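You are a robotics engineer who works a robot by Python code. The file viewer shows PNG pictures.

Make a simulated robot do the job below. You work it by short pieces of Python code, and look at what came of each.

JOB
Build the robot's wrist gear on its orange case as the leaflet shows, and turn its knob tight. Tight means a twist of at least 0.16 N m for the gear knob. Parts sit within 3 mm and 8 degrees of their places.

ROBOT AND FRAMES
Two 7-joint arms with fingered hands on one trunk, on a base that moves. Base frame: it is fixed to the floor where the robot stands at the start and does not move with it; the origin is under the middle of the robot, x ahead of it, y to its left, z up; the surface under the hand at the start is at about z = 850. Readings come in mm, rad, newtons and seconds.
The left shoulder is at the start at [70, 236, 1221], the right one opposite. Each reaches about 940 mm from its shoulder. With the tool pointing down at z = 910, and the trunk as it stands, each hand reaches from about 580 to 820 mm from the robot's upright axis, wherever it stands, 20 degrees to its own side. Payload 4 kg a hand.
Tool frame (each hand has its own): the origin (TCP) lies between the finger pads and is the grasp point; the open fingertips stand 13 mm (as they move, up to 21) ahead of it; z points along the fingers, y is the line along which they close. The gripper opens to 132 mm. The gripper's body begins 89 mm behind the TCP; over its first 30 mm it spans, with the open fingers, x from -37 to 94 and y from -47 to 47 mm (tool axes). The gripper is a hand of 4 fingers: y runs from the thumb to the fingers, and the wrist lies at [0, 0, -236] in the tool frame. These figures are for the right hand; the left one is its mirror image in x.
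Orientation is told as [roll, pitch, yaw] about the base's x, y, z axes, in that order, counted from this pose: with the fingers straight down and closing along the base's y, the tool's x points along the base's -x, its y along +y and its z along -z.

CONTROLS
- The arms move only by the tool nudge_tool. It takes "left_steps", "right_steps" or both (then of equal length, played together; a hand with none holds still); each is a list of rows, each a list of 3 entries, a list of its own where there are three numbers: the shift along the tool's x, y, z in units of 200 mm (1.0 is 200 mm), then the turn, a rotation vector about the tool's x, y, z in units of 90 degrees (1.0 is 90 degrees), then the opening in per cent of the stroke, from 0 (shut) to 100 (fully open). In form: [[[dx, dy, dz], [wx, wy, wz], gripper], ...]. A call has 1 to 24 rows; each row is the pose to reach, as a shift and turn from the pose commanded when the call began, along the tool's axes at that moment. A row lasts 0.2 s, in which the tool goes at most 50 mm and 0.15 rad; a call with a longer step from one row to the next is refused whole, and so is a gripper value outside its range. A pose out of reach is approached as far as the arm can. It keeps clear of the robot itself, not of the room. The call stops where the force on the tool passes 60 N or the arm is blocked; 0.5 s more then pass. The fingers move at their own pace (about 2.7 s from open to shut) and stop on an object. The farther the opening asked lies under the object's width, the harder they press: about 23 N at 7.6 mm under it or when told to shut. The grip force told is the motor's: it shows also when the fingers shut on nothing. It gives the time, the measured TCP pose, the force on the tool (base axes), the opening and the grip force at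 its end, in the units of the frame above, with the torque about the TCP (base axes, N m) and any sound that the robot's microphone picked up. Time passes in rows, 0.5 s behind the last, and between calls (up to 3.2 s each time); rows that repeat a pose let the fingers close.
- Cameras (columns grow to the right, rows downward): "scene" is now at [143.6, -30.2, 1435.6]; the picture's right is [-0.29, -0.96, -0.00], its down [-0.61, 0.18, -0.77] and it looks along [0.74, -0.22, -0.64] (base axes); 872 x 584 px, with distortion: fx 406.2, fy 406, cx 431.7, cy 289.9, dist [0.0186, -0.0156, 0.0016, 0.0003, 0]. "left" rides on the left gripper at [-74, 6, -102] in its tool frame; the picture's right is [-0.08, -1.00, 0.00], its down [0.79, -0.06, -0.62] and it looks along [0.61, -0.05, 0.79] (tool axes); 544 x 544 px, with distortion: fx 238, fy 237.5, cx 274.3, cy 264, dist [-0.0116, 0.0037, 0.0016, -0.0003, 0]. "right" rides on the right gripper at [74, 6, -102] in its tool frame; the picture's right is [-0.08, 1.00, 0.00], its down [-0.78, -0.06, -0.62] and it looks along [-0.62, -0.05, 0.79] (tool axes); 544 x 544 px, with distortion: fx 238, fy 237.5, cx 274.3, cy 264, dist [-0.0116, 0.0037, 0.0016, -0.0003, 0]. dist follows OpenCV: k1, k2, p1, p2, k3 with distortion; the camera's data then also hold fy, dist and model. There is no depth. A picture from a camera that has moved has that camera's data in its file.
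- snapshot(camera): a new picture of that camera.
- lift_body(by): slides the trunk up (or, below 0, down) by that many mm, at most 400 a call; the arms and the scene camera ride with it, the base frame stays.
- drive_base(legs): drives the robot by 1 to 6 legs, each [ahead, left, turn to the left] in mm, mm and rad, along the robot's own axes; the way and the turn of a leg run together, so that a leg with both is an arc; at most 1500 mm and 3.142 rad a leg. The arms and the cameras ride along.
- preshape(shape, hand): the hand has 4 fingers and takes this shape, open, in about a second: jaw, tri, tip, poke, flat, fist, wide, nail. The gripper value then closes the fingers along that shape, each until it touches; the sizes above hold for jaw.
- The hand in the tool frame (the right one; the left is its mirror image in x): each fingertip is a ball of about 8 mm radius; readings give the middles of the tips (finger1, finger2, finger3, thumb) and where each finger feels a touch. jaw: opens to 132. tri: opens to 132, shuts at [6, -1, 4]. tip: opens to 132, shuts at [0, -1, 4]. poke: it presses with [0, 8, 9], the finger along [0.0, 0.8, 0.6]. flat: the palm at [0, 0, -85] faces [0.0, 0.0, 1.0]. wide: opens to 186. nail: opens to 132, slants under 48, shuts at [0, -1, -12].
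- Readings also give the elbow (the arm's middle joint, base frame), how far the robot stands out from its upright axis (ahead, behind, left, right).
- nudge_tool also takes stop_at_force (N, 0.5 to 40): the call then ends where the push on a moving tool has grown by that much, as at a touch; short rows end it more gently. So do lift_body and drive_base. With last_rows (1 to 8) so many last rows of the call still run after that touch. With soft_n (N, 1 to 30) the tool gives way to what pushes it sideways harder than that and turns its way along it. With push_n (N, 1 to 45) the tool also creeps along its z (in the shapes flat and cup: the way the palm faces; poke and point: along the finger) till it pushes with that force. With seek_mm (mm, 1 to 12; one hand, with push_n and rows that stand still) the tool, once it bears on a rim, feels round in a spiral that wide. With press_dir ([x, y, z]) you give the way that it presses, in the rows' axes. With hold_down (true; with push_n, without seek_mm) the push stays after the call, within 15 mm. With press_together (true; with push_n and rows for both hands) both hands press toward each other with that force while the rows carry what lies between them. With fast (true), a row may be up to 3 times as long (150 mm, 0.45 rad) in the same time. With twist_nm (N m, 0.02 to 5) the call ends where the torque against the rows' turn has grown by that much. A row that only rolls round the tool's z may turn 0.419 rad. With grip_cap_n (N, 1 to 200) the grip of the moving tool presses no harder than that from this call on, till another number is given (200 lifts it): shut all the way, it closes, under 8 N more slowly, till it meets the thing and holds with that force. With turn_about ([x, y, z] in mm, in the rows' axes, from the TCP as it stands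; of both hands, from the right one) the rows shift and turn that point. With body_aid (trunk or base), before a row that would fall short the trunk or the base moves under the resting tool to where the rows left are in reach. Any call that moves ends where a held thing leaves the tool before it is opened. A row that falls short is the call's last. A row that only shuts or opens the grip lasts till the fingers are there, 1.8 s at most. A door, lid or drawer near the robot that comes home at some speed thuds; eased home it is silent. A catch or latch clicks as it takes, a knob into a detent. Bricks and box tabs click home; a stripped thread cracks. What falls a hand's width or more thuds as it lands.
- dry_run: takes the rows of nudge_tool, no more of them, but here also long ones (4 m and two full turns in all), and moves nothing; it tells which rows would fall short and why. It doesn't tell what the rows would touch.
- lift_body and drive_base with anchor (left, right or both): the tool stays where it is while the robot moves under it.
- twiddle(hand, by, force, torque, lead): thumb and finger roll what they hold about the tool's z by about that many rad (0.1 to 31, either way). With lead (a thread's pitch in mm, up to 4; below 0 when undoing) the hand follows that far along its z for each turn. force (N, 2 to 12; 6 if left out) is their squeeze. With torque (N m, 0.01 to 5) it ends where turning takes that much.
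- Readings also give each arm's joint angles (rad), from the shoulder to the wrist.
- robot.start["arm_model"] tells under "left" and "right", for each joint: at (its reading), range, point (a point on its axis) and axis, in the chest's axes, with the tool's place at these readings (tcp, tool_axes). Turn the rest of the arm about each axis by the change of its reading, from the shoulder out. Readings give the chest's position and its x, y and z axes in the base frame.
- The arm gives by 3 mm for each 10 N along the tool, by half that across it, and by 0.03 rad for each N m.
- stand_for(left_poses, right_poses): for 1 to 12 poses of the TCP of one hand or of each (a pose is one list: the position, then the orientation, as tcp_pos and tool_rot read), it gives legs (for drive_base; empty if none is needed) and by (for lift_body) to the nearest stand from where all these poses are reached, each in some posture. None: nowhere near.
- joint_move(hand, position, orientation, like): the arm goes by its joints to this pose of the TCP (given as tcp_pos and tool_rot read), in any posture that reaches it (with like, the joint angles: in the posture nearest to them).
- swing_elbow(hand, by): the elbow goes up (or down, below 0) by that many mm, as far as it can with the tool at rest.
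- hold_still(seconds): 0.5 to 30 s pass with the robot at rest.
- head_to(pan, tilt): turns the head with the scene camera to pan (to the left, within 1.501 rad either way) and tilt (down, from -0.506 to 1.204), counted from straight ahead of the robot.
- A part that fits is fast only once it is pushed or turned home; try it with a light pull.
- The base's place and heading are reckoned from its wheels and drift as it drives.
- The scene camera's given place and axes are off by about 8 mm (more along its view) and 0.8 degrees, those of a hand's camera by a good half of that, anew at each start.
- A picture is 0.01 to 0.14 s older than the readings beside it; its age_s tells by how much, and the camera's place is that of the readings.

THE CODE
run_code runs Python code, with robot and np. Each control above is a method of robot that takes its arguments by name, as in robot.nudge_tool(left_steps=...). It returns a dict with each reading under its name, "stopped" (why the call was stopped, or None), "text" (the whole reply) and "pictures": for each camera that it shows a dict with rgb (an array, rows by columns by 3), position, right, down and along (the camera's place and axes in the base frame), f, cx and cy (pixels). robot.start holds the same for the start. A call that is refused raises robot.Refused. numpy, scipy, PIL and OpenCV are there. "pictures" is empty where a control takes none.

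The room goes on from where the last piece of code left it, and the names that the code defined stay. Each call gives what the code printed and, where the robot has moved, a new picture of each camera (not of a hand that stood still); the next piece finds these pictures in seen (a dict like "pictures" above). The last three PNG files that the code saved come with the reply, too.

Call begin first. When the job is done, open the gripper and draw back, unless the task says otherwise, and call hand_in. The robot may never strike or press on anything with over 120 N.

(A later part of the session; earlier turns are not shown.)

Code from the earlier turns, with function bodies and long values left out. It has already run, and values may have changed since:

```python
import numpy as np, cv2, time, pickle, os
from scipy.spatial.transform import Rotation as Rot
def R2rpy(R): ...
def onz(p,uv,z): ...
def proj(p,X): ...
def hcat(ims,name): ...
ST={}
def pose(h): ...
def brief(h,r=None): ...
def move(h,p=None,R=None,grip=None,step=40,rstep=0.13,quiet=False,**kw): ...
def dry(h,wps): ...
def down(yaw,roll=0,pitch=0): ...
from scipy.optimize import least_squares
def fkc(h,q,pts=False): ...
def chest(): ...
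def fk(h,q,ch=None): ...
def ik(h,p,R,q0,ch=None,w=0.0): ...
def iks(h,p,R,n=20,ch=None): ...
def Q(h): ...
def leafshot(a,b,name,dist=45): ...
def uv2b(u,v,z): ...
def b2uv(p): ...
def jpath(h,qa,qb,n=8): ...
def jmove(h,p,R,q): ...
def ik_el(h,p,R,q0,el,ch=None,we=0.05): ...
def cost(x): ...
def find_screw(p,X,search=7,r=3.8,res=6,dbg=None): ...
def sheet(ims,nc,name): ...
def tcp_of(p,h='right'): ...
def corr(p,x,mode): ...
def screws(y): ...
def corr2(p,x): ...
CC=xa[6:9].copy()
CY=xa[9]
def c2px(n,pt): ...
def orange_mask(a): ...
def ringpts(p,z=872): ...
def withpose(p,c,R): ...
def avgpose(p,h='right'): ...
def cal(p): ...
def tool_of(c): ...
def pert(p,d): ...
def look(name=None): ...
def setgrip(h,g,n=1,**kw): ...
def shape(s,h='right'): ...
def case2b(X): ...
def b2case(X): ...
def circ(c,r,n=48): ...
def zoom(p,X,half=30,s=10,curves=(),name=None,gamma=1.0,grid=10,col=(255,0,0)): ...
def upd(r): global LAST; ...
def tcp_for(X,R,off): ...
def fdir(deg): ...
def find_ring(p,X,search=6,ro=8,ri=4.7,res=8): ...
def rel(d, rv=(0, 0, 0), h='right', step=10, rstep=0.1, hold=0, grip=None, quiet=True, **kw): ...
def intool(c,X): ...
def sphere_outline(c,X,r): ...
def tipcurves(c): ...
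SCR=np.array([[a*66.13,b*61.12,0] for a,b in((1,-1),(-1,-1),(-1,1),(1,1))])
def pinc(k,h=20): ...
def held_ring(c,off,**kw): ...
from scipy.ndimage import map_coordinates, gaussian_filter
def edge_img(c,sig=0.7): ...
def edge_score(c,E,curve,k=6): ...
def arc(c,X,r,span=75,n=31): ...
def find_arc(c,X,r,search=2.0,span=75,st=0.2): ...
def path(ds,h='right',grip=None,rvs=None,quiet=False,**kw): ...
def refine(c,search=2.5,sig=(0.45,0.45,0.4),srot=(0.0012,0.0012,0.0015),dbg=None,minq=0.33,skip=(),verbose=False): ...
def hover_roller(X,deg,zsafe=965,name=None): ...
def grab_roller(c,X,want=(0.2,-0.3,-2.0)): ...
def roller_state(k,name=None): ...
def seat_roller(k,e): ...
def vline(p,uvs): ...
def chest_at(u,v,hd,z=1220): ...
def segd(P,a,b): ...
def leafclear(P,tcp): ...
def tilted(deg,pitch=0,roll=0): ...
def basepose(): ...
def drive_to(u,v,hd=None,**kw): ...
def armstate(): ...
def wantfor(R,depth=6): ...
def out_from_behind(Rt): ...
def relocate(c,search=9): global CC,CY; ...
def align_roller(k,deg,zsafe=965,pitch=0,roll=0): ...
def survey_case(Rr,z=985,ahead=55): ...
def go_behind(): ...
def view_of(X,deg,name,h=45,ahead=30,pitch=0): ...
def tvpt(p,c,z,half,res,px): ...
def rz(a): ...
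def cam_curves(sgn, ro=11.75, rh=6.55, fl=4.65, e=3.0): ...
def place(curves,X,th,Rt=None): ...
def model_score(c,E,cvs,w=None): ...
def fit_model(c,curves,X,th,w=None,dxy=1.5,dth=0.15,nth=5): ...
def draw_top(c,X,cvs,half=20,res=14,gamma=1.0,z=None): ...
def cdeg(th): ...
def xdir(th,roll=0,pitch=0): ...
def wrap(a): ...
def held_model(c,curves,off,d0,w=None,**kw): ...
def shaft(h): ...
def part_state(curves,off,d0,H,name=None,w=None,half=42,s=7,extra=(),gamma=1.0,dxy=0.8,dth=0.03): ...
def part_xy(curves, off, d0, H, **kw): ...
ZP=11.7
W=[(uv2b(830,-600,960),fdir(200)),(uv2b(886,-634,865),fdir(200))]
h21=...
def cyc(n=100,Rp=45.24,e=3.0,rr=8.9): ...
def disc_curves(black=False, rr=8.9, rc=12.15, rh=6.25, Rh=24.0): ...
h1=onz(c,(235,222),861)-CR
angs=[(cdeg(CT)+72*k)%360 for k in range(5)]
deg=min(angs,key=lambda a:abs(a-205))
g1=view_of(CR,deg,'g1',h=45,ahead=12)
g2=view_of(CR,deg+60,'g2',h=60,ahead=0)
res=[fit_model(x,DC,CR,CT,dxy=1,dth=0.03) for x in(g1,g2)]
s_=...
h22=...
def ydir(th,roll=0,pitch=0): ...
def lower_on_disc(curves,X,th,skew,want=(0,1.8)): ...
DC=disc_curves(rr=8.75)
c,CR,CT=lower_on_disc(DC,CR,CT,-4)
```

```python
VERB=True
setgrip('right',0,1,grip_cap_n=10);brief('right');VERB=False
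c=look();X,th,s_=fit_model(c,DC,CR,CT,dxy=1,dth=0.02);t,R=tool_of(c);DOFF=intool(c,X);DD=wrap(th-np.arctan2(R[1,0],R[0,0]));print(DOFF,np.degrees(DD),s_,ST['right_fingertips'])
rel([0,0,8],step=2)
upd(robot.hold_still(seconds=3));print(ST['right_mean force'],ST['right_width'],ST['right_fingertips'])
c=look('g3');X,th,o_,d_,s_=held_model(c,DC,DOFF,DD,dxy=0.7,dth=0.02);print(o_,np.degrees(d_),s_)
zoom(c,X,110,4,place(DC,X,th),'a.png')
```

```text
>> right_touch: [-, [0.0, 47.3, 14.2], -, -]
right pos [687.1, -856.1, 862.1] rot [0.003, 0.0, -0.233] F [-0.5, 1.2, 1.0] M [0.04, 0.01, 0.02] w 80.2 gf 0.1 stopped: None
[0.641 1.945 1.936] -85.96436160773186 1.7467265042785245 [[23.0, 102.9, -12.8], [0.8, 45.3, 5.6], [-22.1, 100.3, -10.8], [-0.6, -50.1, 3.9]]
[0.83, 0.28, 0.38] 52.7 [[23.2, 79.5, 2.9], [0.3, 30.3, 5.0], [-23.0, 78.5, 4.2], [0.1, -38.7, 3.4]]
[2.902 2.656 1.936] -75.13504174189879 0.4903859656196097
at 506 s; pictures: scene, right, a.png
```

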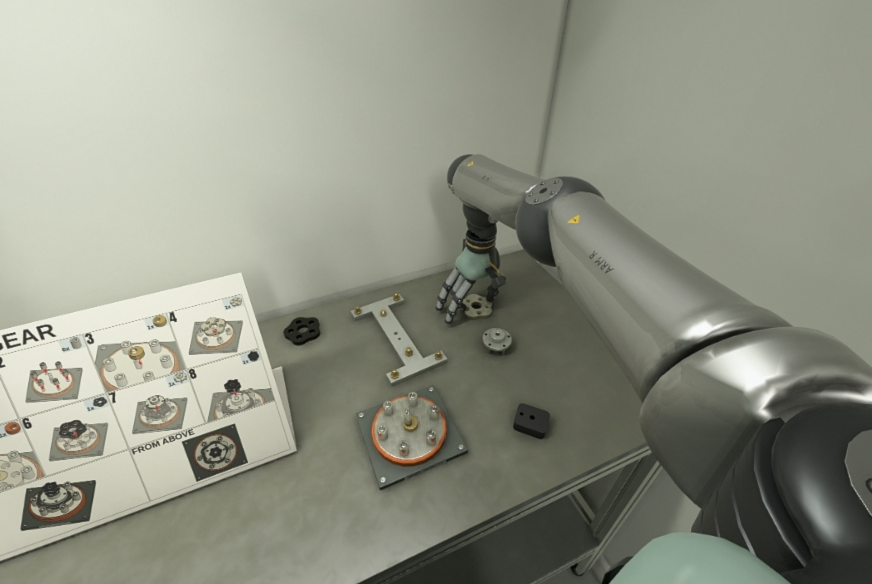

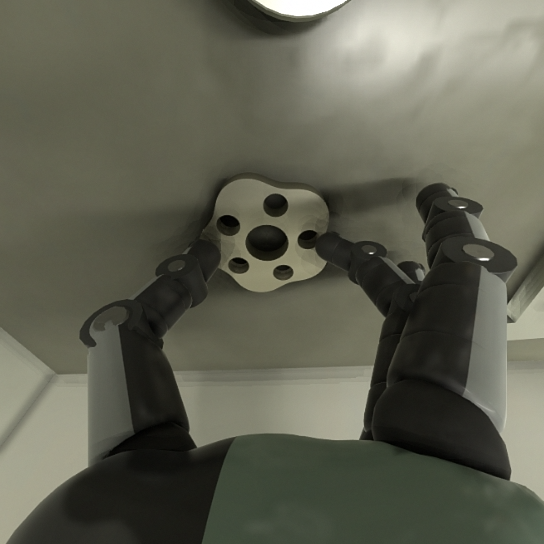

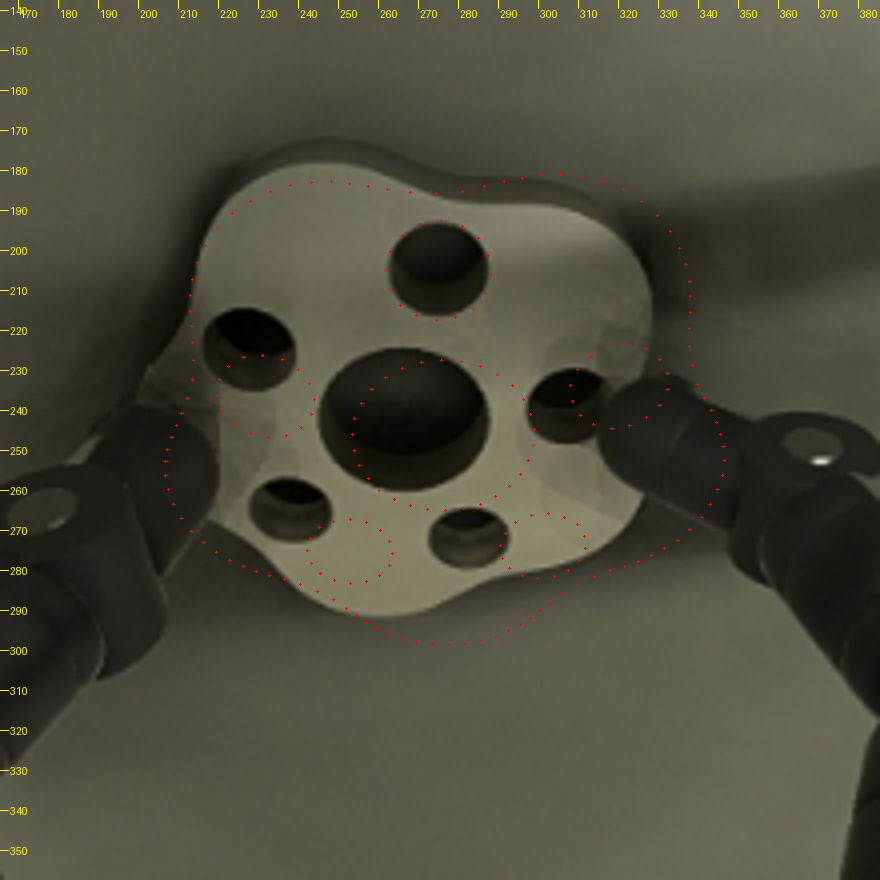

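```python
h23=r'''
def close_on(cap,maxit=6,**kw):
    for i in range(maxit):
        w0=ST['right_width'];setgrip('right',0,1 if i==0 else 3,grip_cap_n=cap,**kw)
        print('  close w',ST['right_width'],'gf',ST['right_gripper_force'],'F',ST['right_contact_force'],[l for l in LAST['text'].split('\n') if 'right_touch' in l])
        if ST['right_gripper_force']>0.75*min(cap,20) and abs(ST['right_width']-w0)<1.0: return True
    return False
'''
open('h23.py','w').write(h23);exec(h23)
rel([0,0,6],step=3,grip=42);setgrip('right',66);rel([0,0,14],step=7)
c=look();CR,CT,s_=fit_model(c,DC,CR,CT,dxy=3.5,dth=0.05);print(CR,cdeg(CT),s_)
c,CR,CT=lower_on_disc(DC,CR,CT,-4);zoom(c,CR,110,3,place(DC,CR,CT)+tipcurves(c),'a.png')
```

```text
[ 687.156 -858.522  861.   ] -176.70581343868548 1.908724533085249
   [ 687.689 -858.874  861.   ] -176.73610277489792 q 1.86 [ 1.311  1.37  27.147]
   >> stopped in row 12 (right hand): the force on the tool changed by as much as was asked; the commanded pose now lies on the row's line, as far along as the tool got
right pos [687.2, -860.9, 864.1] rot [0.005, 0.0, -0.276] F [0.2, -0.7, 2.1] M [0.06, -0.04, -0.02] w 86.3 gf 0.0 stopped: stopped in row 12 (right hand): the force on the tool changed by as much as was asked; the commanded pose now lies on the row's line, as far along as the tool got
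  in tool [-0.446  2.29   2.845] skew -3.5 q 1.84 [[22.8, 101.5, -12.0], [0.1, 51.8, 5.0], [-22.3, 99.9, -10.0], [-0.2, -53.1, 3.0]]
at 518 s; pictures: scene, right, a.png
```

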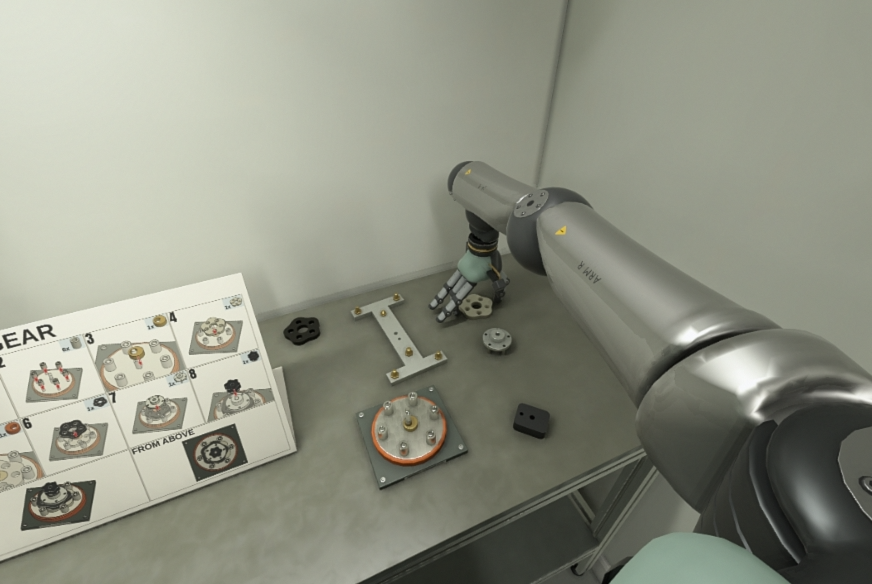

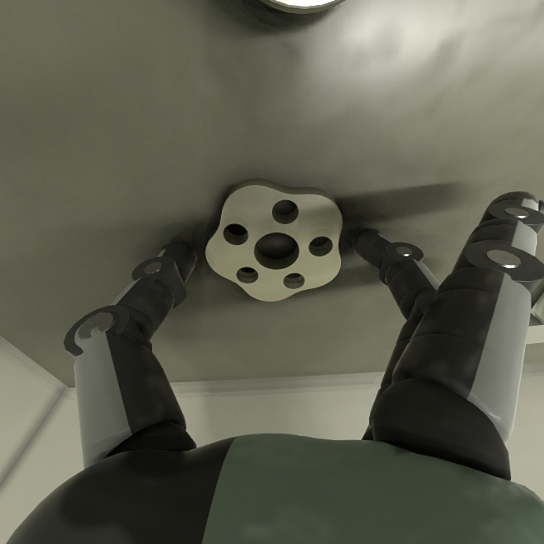

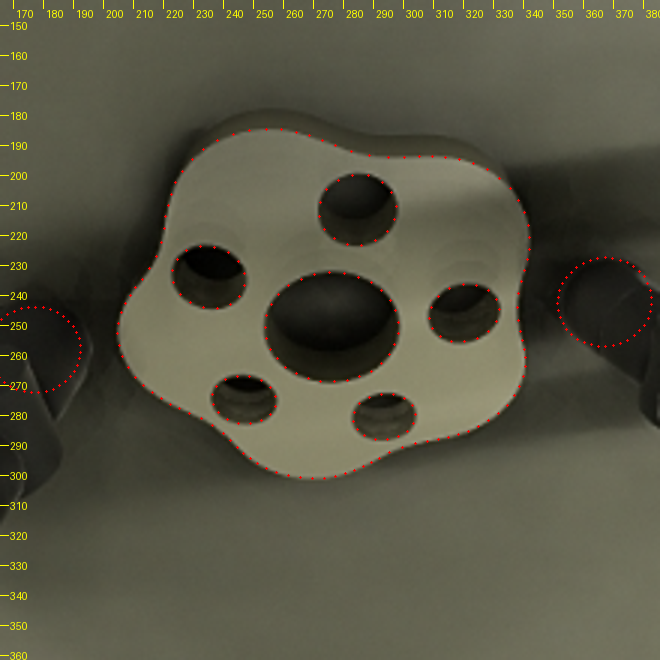

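```python
ok=close_on(10)
c=look();X,th,s_=fit_model(c,DC,CR,CT,dxy=1.5,dth=0.03);t,R=tool_of(c);DOFF=intool(c,X);DD=wrap(th-np.arctan2(R[1,0],R[0,0]));print(ok,DOFF,np.degrees(DD),s_,ST['right_fingertips'])
zoom(c,X,110,4,place(DC,X,th),'a.png')
```

```text
close w 66.6 gf 10.0 F [-0.4, 1.0, 0.8] ['right_touch: [-, [-1.4, 36.0, 6.0], -, [-1.4, -38.7, 3.7]]']
  close w 66.6 gf 10.0 F [-0.5, 0.8, 1.2] ['right_touch: [-, [-0.7, 35.9, 5.7], -, [-1.6, -37.2, 3.3]]']
True [-0.896  1.422  3.198] -86.84353682710524 1.6939323370505255 [[23.0, 78.9, 3.3], [-0.1, 40.2, 5.4], [-22.2, 85.1, 0.9], [0.3, -45.1, 3.0]]
at 521 s; pictures: scene, right, a.png
```

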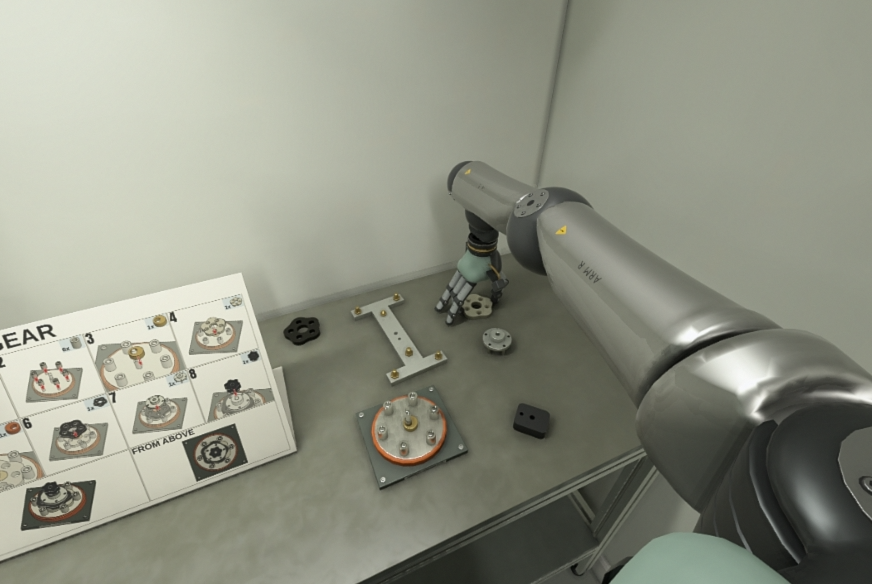

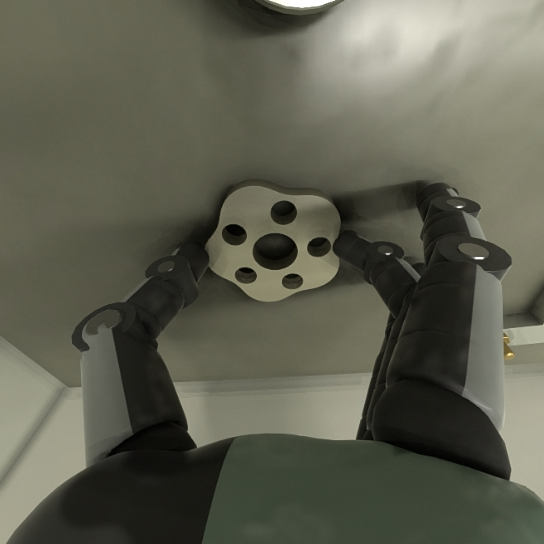

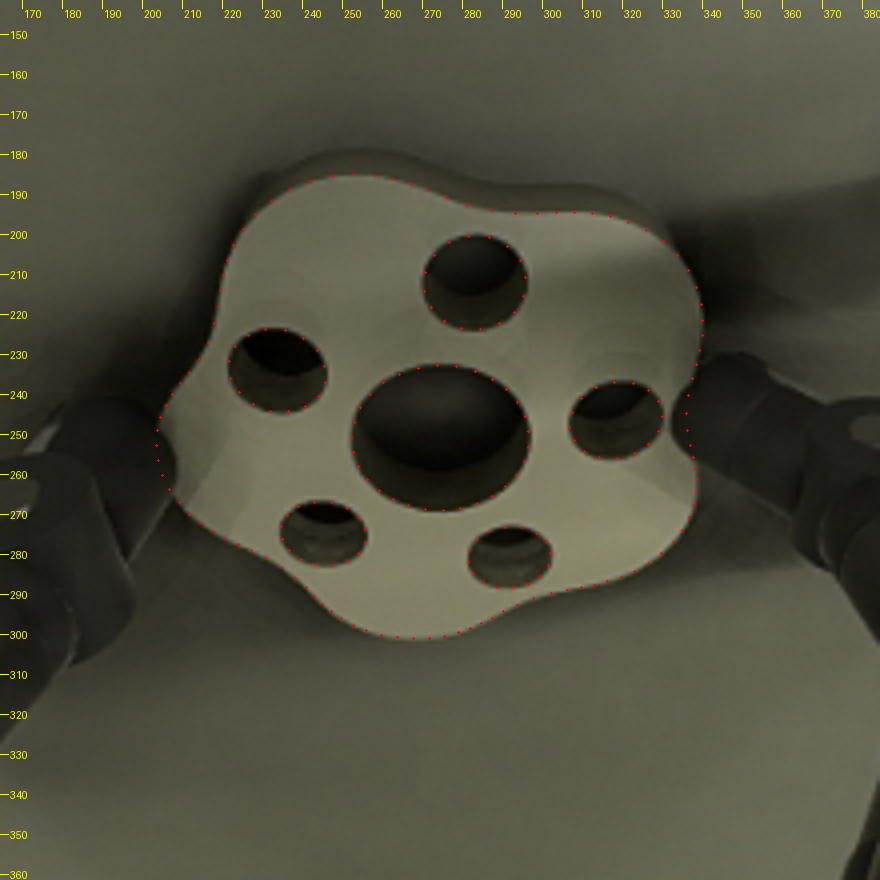

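```python
h24=r'''
def fit6(c,curves,X,M,prior_z=1.0,vis=None):
    # X: origin, M: orientation; returns refined X, M by sub-pixel edge search
    X0=np.array(X,float);X=X0.copy();g=gaussian_filter(c['rgb'].astype(float),(0.6,0.6,0))
    L=np.vstack(curves);T=np.vstack([np.gradient(cv,axis=0) for cv in curves])
    for it,rng in enumerate((4,3,2,1.5,1.5)):
        P=X+L@M.T;uv=proj(c,P);t=proj(c,P+0.01*T@M.T)-uv;n=np.c_[t[:,1],-t[:,0]];n/=np.linalg.norm(n,axis=1)[:,None]
        s=np.arange(-rng-.5,rng+.51,0.25);S=uv[:,None,:]+s[None,:,None]*n[:,None,:]
        V=np.stack([map_coordinates(g[...,i],[S[...,1],S[...,0]],order=3,mode='nearest') for i in range(3)],-1)
        D=np.linalg.norm(V[:,4:]-V[:,:-4],axis=2)/1.7;ss=s[2:-2];j=D.argmax(1);st=D.max(1)
        ok=(st>4)&(j>0)&(j<len(ss)-1)
        if vis is not None: ok&=vis(P,uv)
        jj=np.clip(j,1,len(ss)-2);ii=np.arange(len(j));a,b,d=D[ii,jj-1],D[ii,jj],D[ii,jj+1]
        off=ss[jj]+0.125*(a-d)/np.minimum(a-2*b+d,-1e-6);tg=uv+off[:,None]*n
        def f(x):
            Mx=Rot.from_rotvec(x[3:]/30).as_matrix()@M;u=proj(c,X+x[:3]+L[ok]@Mx.T)
            return np.r_[((u-tg[ok])*n[ok]).sum(1),(X[2]+x[2]-X0[2])/prior_z*0.6]
        o=least_squares(f,np.zeros(6),loss='cauchy',f_scale=0.4)
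        X=X+o.x[:3];M=Rot.from_rotvec(o.x[3:]/30).as_matrix()@M
    return X,M,float(np.median(np.abs(o.fun[:-1]))),int(ok.sum())
def held6(c,curves,off,Mt,**kw):
    t,R=tool_of(c);X,M,r,n=fit6(c,curves,t+R@off,R@Mt,**kw)
    return X,M,intool(c,X),R.T@M,r,n
def tiltdeg(M): return np.degrees(M[:2,2])
'''
open('h24.py','w').write(h24);exec(h24)
t,R=tool_of(c);DM=R.T@rz(th)
X,M,o_,Mt,r_,n_=held6(c,DC,DOFF,DM);print('on table',o_,tiltdeg(M),r_,n_,X)
rel([0,0,8],step=2)
for i in range(2):
    upd(robot.hold_still(seconds=3));c=look('g3');X,M,o_,Mt,r_,n_=held6(c,DC,DOFF,DM);print(o_,tiltdeg(M),r_,n_,ST['right_mean force'],ST['right_width'])
zoom(c,X,110,4,[X+cv@M.T for cv in DC],'a.png')
```

```text
on table [-0.842  1.42   3.075] [-0.05   0.123] 0.19042886608475967 202 [ 687.312 -859.063  861.124]
[-1.018  1.375  3.597] [0.012 0.037] 0.19015201817323346 199 [0.07, 0.05, -2.35] 66.6
[-1.019  1.374  3.604] [0.01  0.056] 0.19159108451024115 199 [0.17, 0.04, -2.31] 66.6
at 528 s; pictures: scene, right, a.png
```

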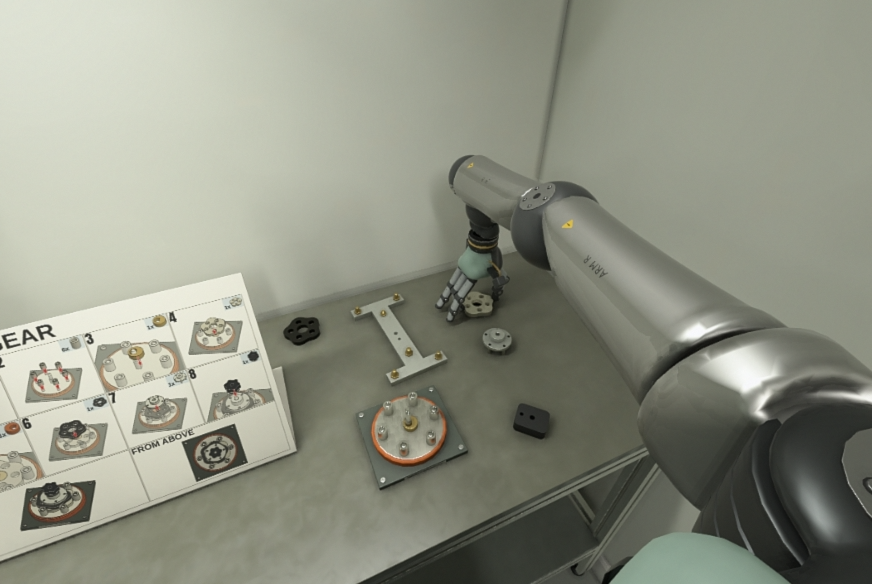

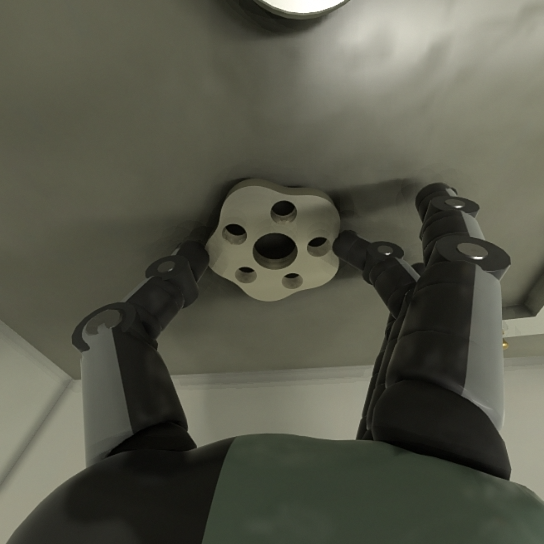

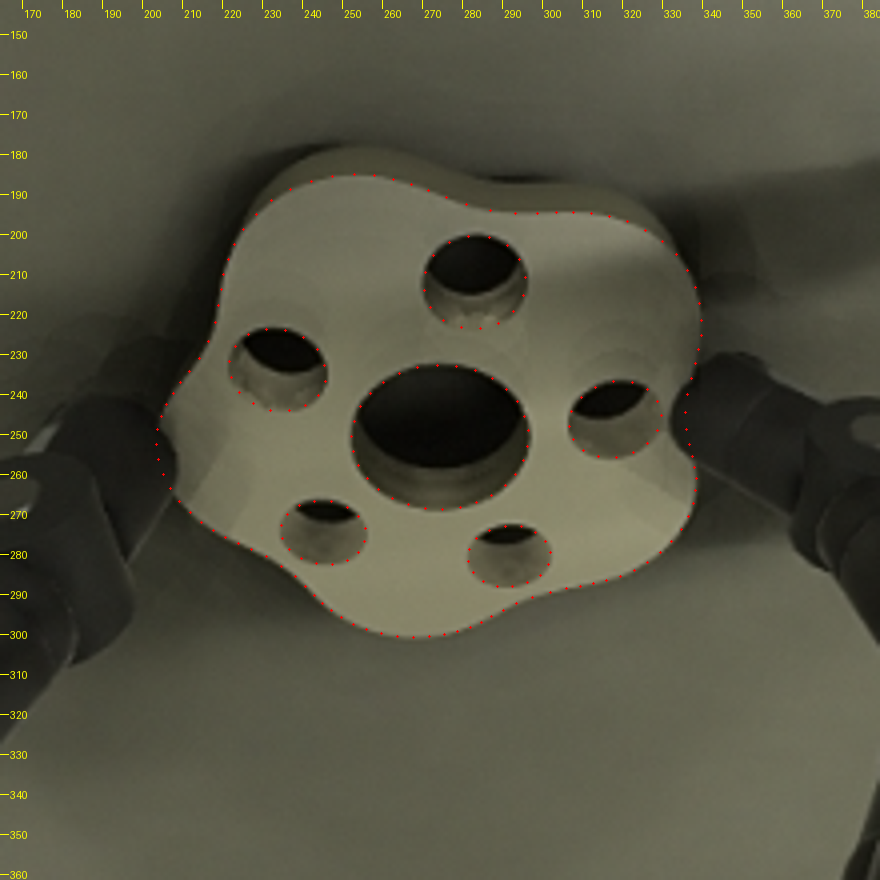

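```python
DOFF=o_.copy();DM=Mt.copy()
def tool_for(Mpart,Mt): return Mpart@Mt.T
Rr=tool_for(rz(CY+np.radians(216)),DM);print(R2rpy(Rr))
rel([0,0,100],step=10)
d=-Rr[:,0].copy();d[2]=0
T=np.r_[CC[:2],975]+d*75
print(dry('right',[(T,Rr),(np.r_[CC[:2],950],Rr),(np.r_[CC[:2],886],Rr)])['text'].split('\n')[0])
move('right',T,Rr,step=14,rstep=0.06,quiet=True);armstate()
c=look('g4');ok,dbg=relocate(c,search=14)
X,M,o_,Mt,r_,n_=held6(c,DC,DOFF,DM);print(o_,tiltdeg(M),r_,n_,ST['right_width'])
hcat(dbg,'a.png')
```

```text
[0.005 0.001 0.303]
every row is in reach
  q [ 1.89   0.665 -2.012  1.777 -1.285  0.195  0.74 ] elbow [ 601. -588. 1361.] tcp [ 727.6 -342.5  973.6] leaf clearance 133 chest z 1281.0
  relocate [2, 3] shift [-2.638  2.425] dyaw -0.0033 dz 9.51 res [-2.9 -1.9  2.4  0.5]
  NOT RELOCATED
[-1.388  1.319  4.077] [1.404 0.132] 0.2080703119878773 193 66.5
at 537 s; pictures: scene, right, a.png
```

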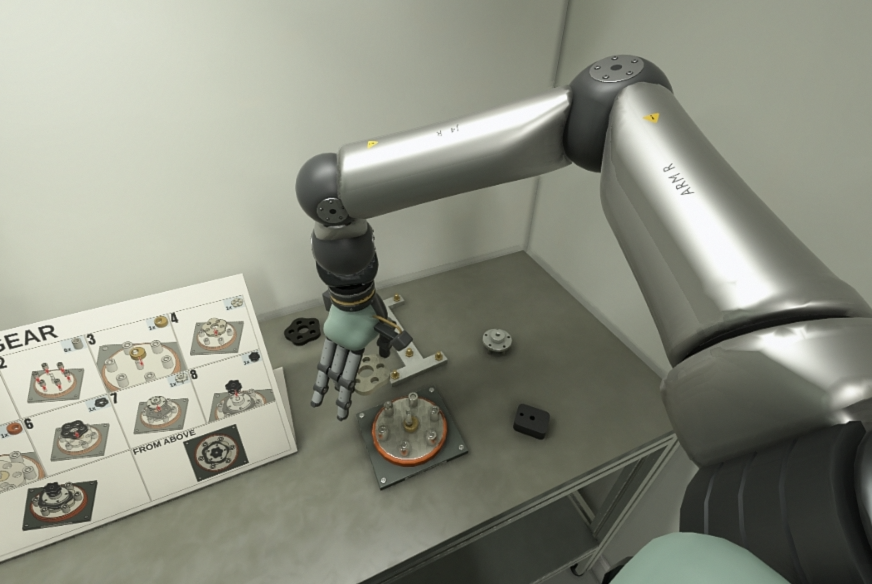

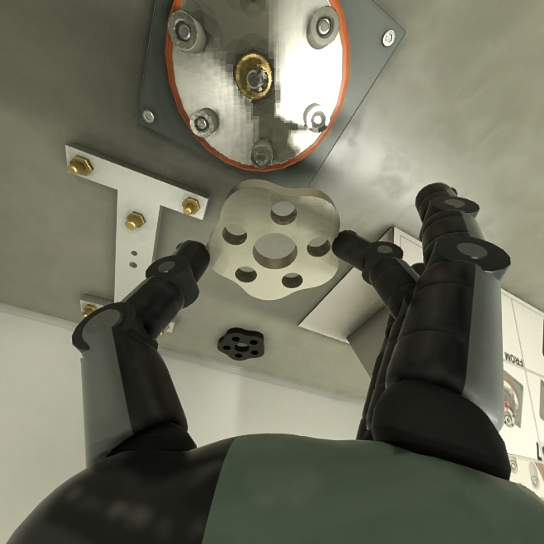

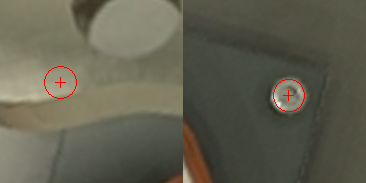

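```python
h25=r'''
def hidden_by(c,X,Xp,rad):
    # is X hidden behind a held disc of this radius centred at Xp
    if Xp is None: return False
    return any(np.linalg.norm(onz(c,proj(c,X),Xp[2]-dz)[:2]-Xp[:2])<rad+5 for dz in(0,10))
def relocate2(c,obs):
    global CC,CY
    A=list(obs);B=[]
    for k in A:
        uv,s=find_screw(c,onz(c,obs[k],CC[2]),search=2.5);B.append(uv)
    def f(x):
        S=np.r_[x[:2],CC[2]+x[3]]+SCR[A]@rz(x[2]).T
        return np.r_[(proj(c,S)-np.array(B)).ravel()/0.25,x[3]/0.5,(x[2]-CY)/0.02]
    o=least_squares(f,[CC[0],CC[1],CY,0],x_scale=[1,1,.01,1])
    print('  relocate',A,'shift',o.x[:2]-CC[:2],'dyaw %.4f'%(o.x[2]-CY),'dz %.2f'%o.x[3],'res',(o.fun[:-2]*.25).round(1))
    CC=np.r_[o.x[:2],CC[2]];CY=o.x[2]
def disc_state(curves,cen,ang,name=None,half=115,s=4,gamma=1.0,H=10):
    global DOFF,DM
    c0=look(name);t,R=tool_of(c0);skip=[k for k in range(4) if hidden_by(c0,case2b(SCR[k]),t+R@DOFF,40)]
    c=refine(c0,skip=skip);X,M,o_,Mt,r_,n_=held6(c,curves,DOFF,DM)
    if r_<0.35 and n_>100: DOFF,DM=o_,Mt
    Xc=b2case(X);a=wrap(np.arctan2(M[1,0],M[0,0])-CY-np.radians(ang))
    print('  scr',c['nscr'],'in tool',o_,'fit %.2f/%d'%(r_,n_),'| err xy',Xc[:2]-cen,'bottom h %.1f'%(Xc[2]-ZP-H),'ang err %.2f'%np.degrees(a),'tilt',np.degrees(rz(CY).T@M[:,2])[:2],'F',ST['right_contact_force'],'w',ST['right_width'])
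    return c,X,M,zoom(c,X,half,s,[X+cv@M.T for cv in curves]+[circ(case2b(pinc(k,20.3)),8,24) for k in range(6)],gamma=gamma)
def disc_goto(X,M,cen,ang,h,gain=1.0,H=10,step=4,**kw):
    Xt=case2b([cen[0],cen[1],ZP+H+h]);rv=Rot.from_matrix(rz(CY+np.radians(ang))@M.T).as_rotvec()
    d=Xt-X;d[:2]*=gain
    return rel(d,rv=rv if np.linalg.norm(rv)>0.004 else (0,0,0),step=step,rstep=0.03,**kw)
'''
open('h25.py','w').write(h25);exec(h25)
relocate2(c,{1:(388,37),3:(148,116)});DOFF,DM=o_,Mt
Rr=tool_for(rz(CY+np.radians(216)),DM)
move('right',tcp_for(case2b([3,0,ZP+10+60]),Rr,DOFF),Rr,step=10,quiet=True)
c,X,M,z1=disc_state(DC,[3,0],216);z1.save('a.png');armstate()
```

```text
relocate [1, 3] shift [-0.709 -3.463] dyaw -0.0023 dz -0.21 res [ 0.  0. -0.  0.]
  scr 2 in tool [-1.486  1.257  4.254] fit 0.19/181 | err xy [-0.116  0.515] bottom h 59.4 ang err 0.16 tilt [-0.107  0.429] F [-0.4, -0.3, -2.6] w 66.5
  q [ 1.888  0.867 -2.051  2.07  -1.257  0.049  0.824] elbow [ 572. -650. 1345.] tcp [ 667.  -390.2  947.4] leaf clearance 195 chest z 1280.3
at 539 s; pictures: scene, right, a.png
```

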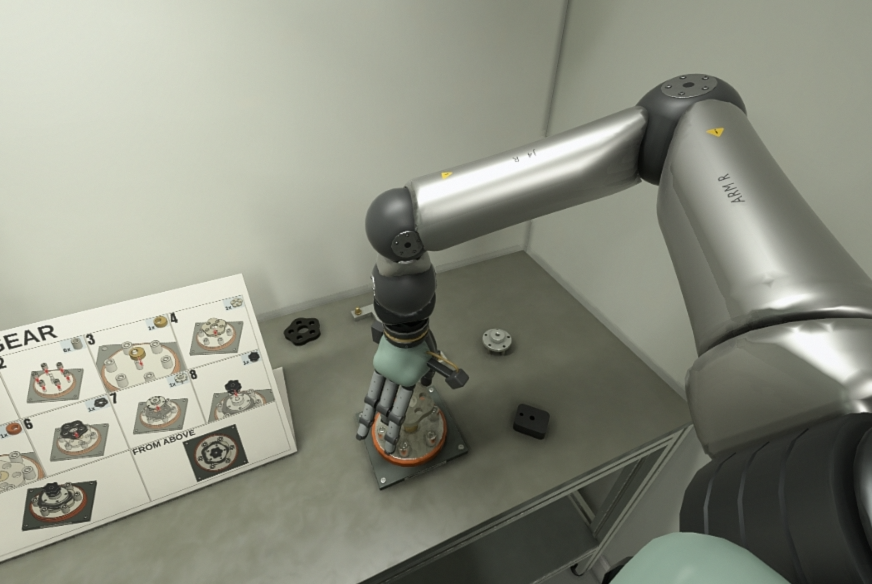

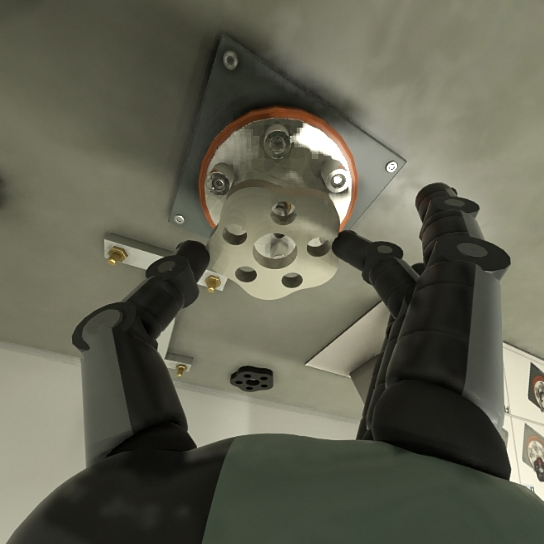

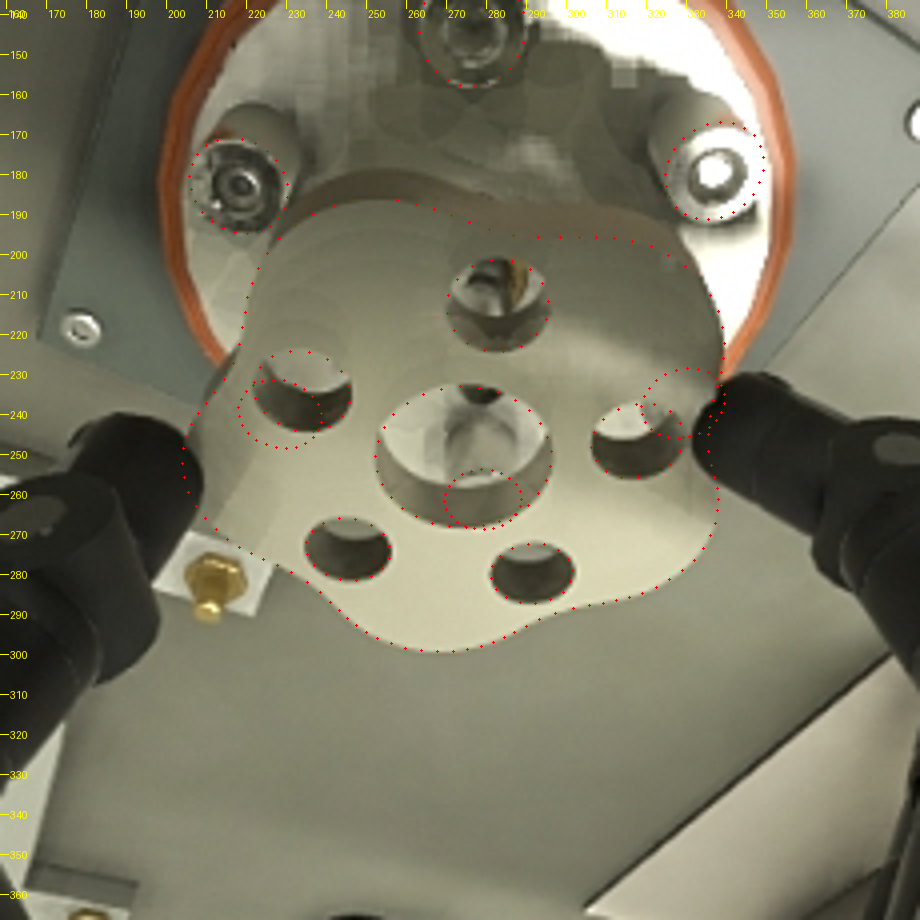

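```python
r=disc_goto(X,M,[3,0],216,24,step=4,stop_at_force=3)
c,X,M,z1=disc_state(DC,[3,0],216)
for i in range(2):
    if np.linalg.norm(b2case(X)[:2]-[3,0])>0.45:
        disc_goto(X,M,[3,0],216,23,gain=0.8);c,X,M,z1=disc_state(DC,[3,0],216)
z1.save('a.png')
```

```text
scr 2 in tool [-1.394  1.238  4.191] fit 0.23/186 | err xy [0.743 0.138] bottom h 23.9 ang err 0.04 tilt [0.126 0.017] F [1.1, -0.2, -1.9] w 66.5
  scr 2 in tool [-1.409  1.244  4.233] fit 0.23/190 | err xy [0.261 0.283] bottom h 23.4 ang err 0.08 tilt [0.088 0.011] F [0.1, 0.2, -2.4] w 66.5
at 542 s; pictures: scene, right, a.png
```

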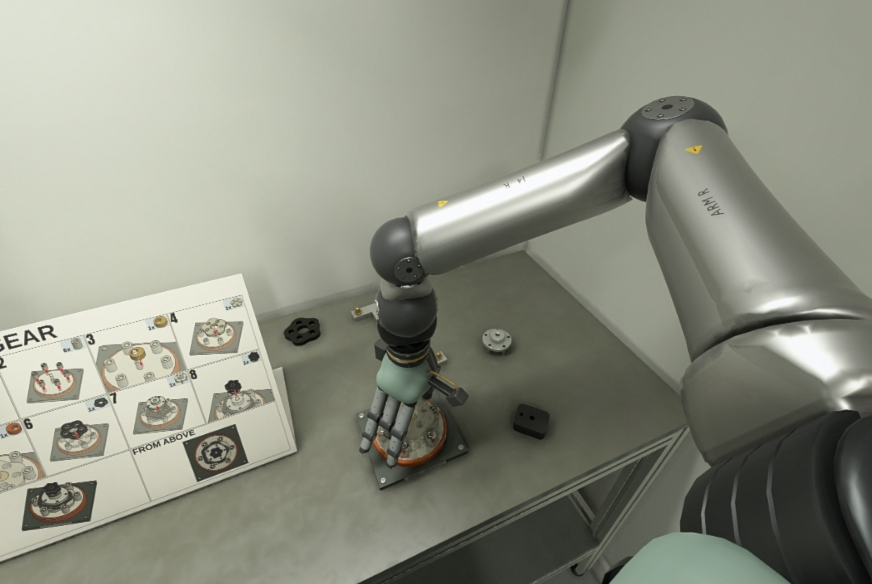

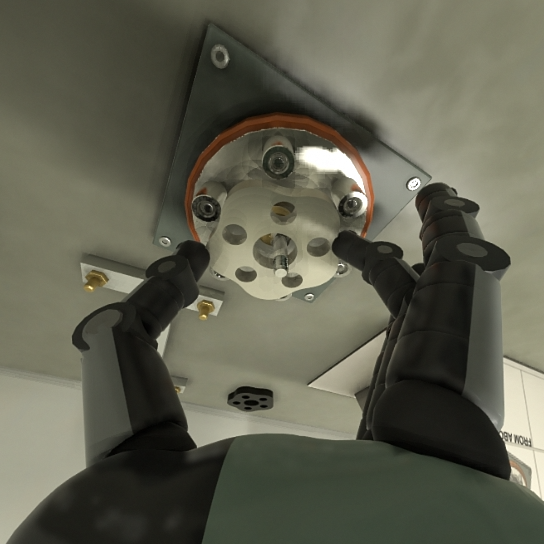

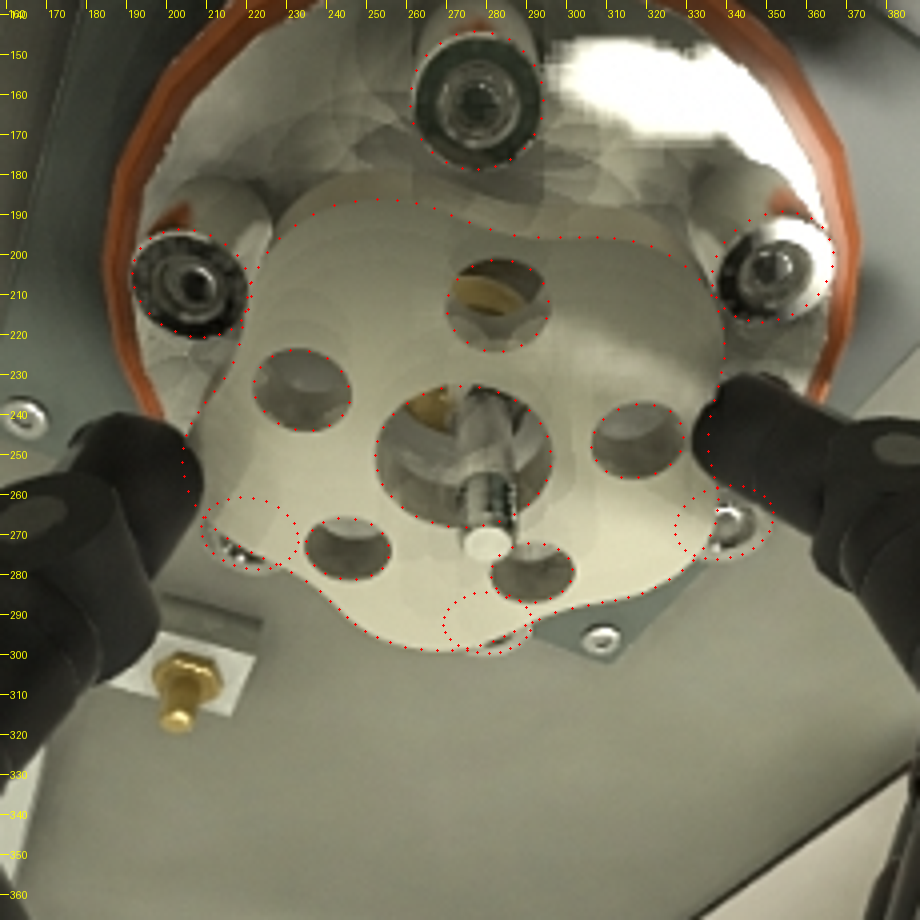

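```python
e=(case2b([3,0,0])-X)*0.6
r=path([[e[0],e[1],-z] for z in np.arange(1,11.5,1.0)],stop_at_force=2.5)
c,X,M,z1=disc_state(DC,[3,0],216);z1.save('a.png')
```

```text
right pos [531.2, -560.3, 900.5] rot [-0.006, -0.03, 0.302] F [-0.7, -0.3, -2.9] M [-0.03, -0.03, -0.01] w 66.5 gf 9.7 stopped: None
  scr 2 in tool [-1.411  1.267  4.254] fit 0.31/178 | err xy [-0.221  0.067] bottom h 12.1 ang err 0.11 tilt [0.132 0.268] F [-0.7, -0.3, -2.9] w 66.5
at 545 s; pictures: scene, right, a.png
```

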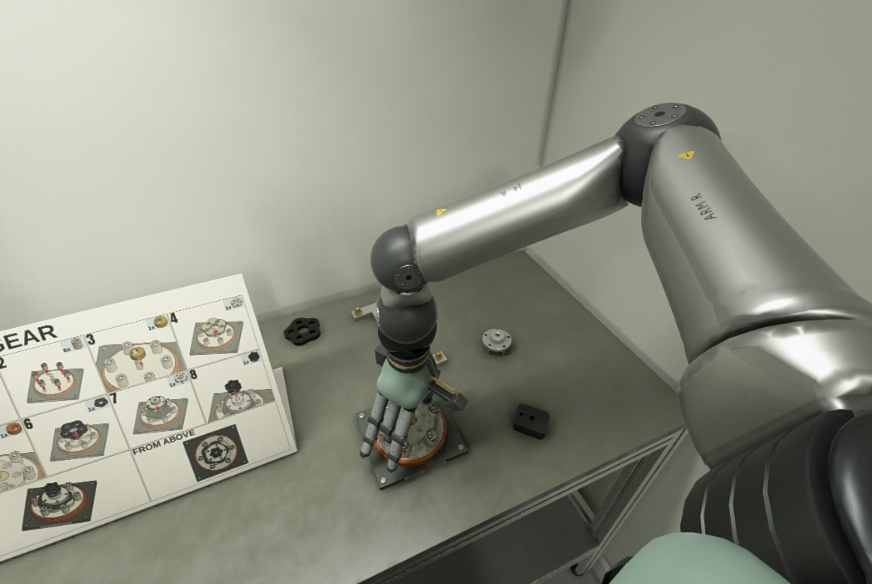

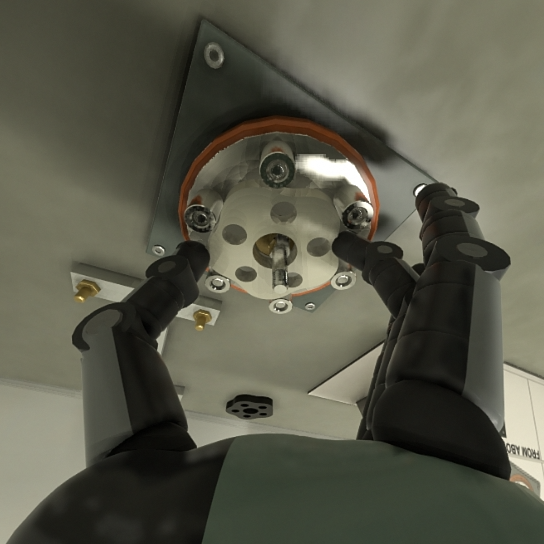

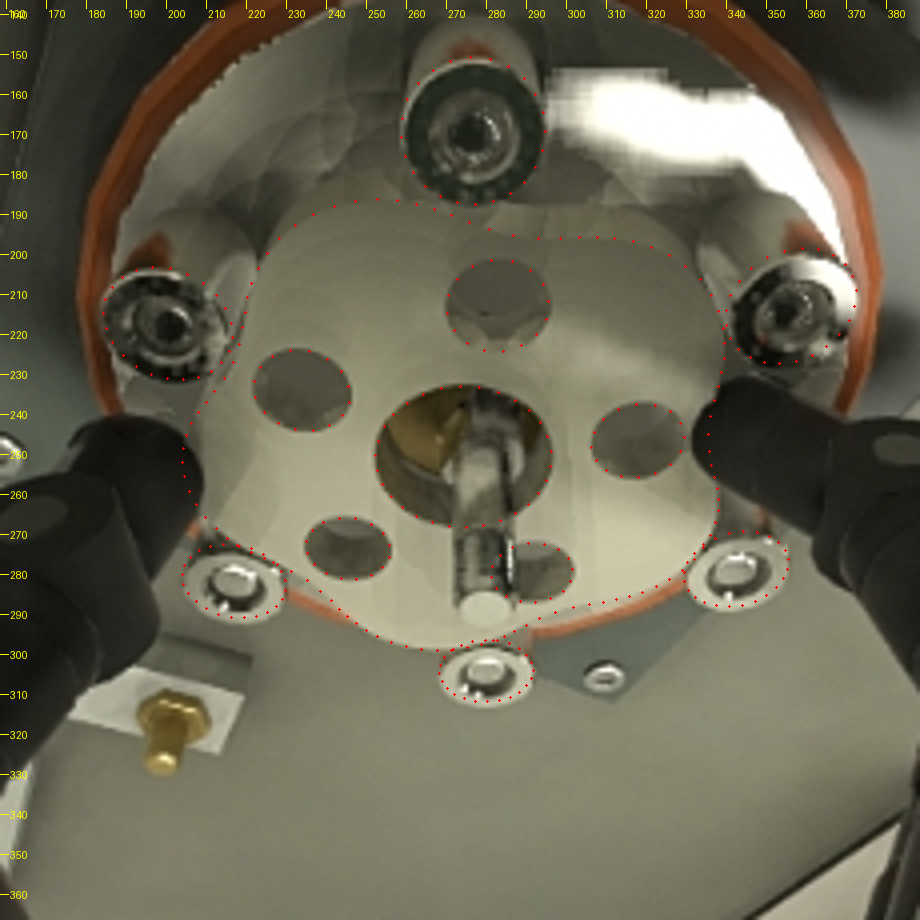

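```python
VERB=True
r=path([[0,0,-z] for z in np.arange(0.8,16,0.8)],stop_at_force=4);VERB=False
c,X,M,z1=disc_state(DC,[3,0],216);z1.save('a.png')
```

```text
>> right_touch: [-, [-0.1, 35.7, 4.8], -, [-0.8, -38.0, 4.4]]
   >> stopped in row 18 (right hand): the force on the tool changed by as much as was asked; the commanded pose now lies on the row's line, as far along as the tool got
right pos [530.7, -559.9, 889.4] rot [-0.006, -0.032, 0.302] F [0.4, 0.3, -0.3] M [-0.02, -0.02, -0.02] w 66.5 gf 10.0 stopped: stopped in row 18 (right hand): the force on the tool changed by as much as was asked; the commanded pose now lies on the row's line, as far along as the tool got
  scr 1 in tool [-1.498  1.338  4.026] fit 0.31/182 | err xy [-0.015 -0.742] bottom h 1.1 ang err 0.15 tilt [-0.028 -0.173] F [0.4, 0.3, -0.3] w 66.5
at 549 s; pictures: scene, right, a.png
```

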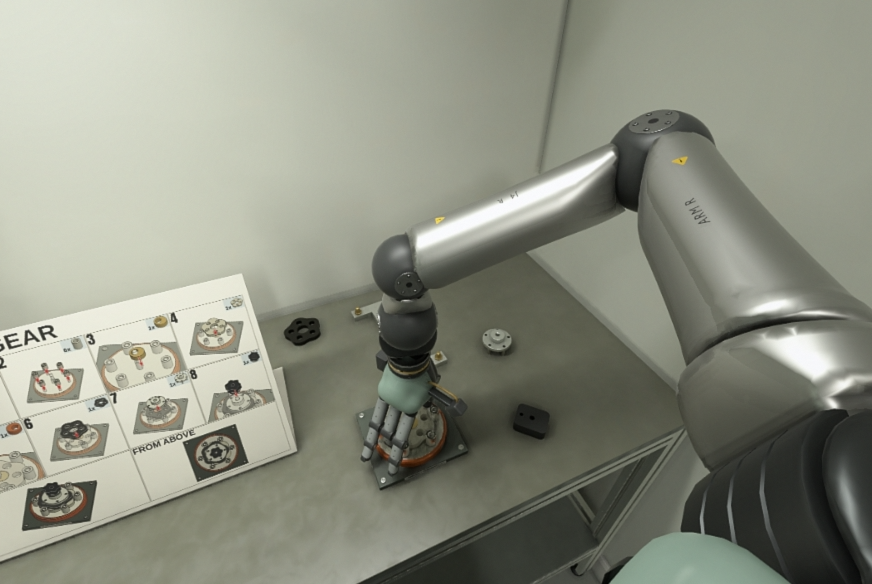

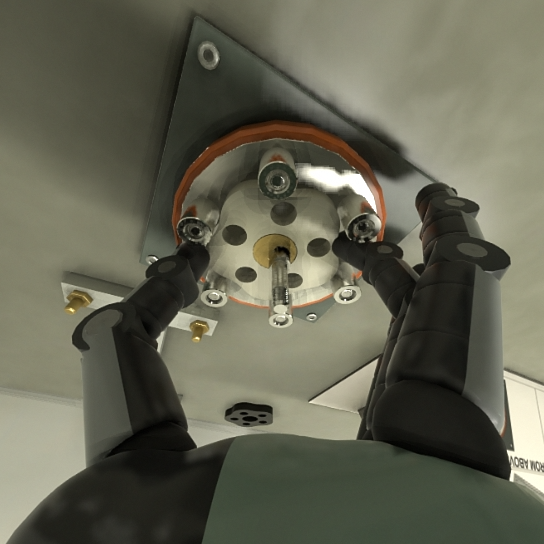

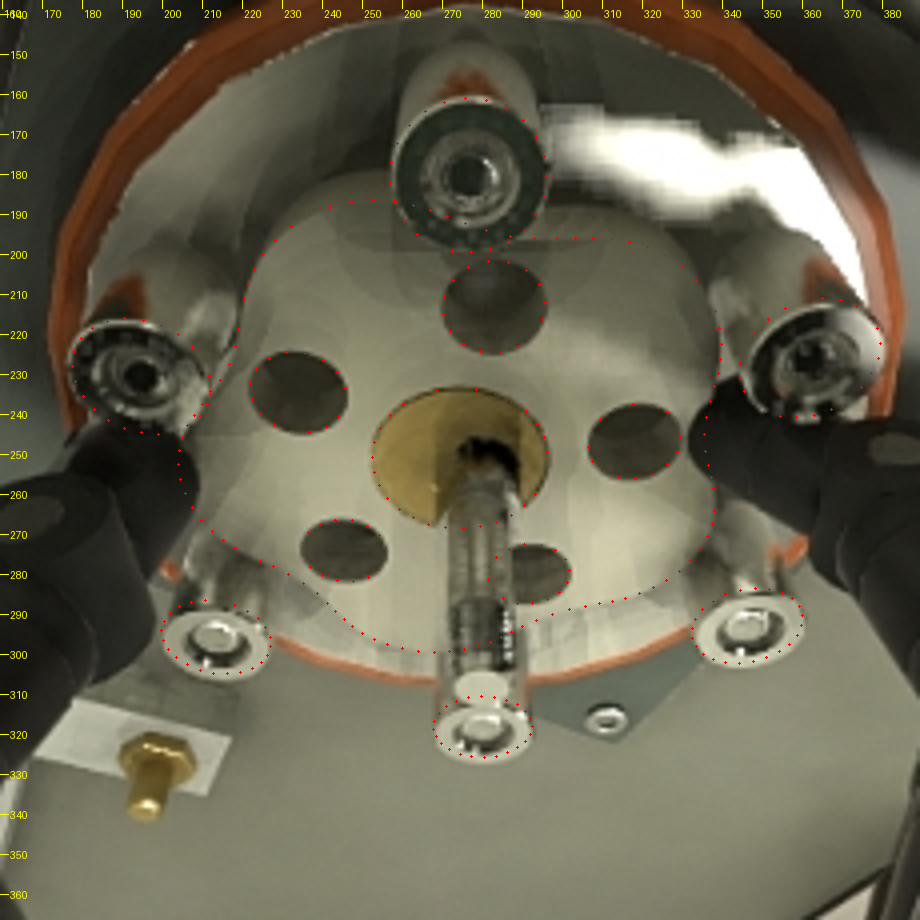

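```python
setgrip('right',61,2);print(ST['right_width'])
rel([0,0,24],step=3,stop_at_force=3,quiet=False);rel([0,0,45],step=15)
setgrip('right',90)
rel(-pose('right')[1][:,0]*15)
c=refine(look('g5'),verbose=True)
X,M,r_,n_=fit6(c,DC,case2b([3,0,ZP+10]),rz(CY));print(b2case(X)-[0,0,ZP],cdeg(np.arctan2(M[1,0],M[0,0])),tiltdeg(M),r_,n_)
zoom(c,X,90,5,[X+cv@M.T for cv in DC]+[circ(case2b(pinc(k,20.3)),8,24) for k in range(6)],'a.png')
```

```text
80.5
right pos [531.8, -559.9, 912.5] rot [-0.006, -0.032, 0.302] F [-0.5, 0.0, -1.1] M [-0.02, 0.0, 0.01] w 80.5 gf 0.1 stopped: None
  refine screws [1, 2, 3] d [ 0.126 -0.382  0.033] [-0.643 -0.269 -0.15 ] res [0.1 0.1 0.1]
[ 2.864 -0.27  11.13 ] 0.2739919300981626 [ 0.352 -0.132] 0.20679352452073352 192
at 556 s; pictures: scene, right, a.png
```

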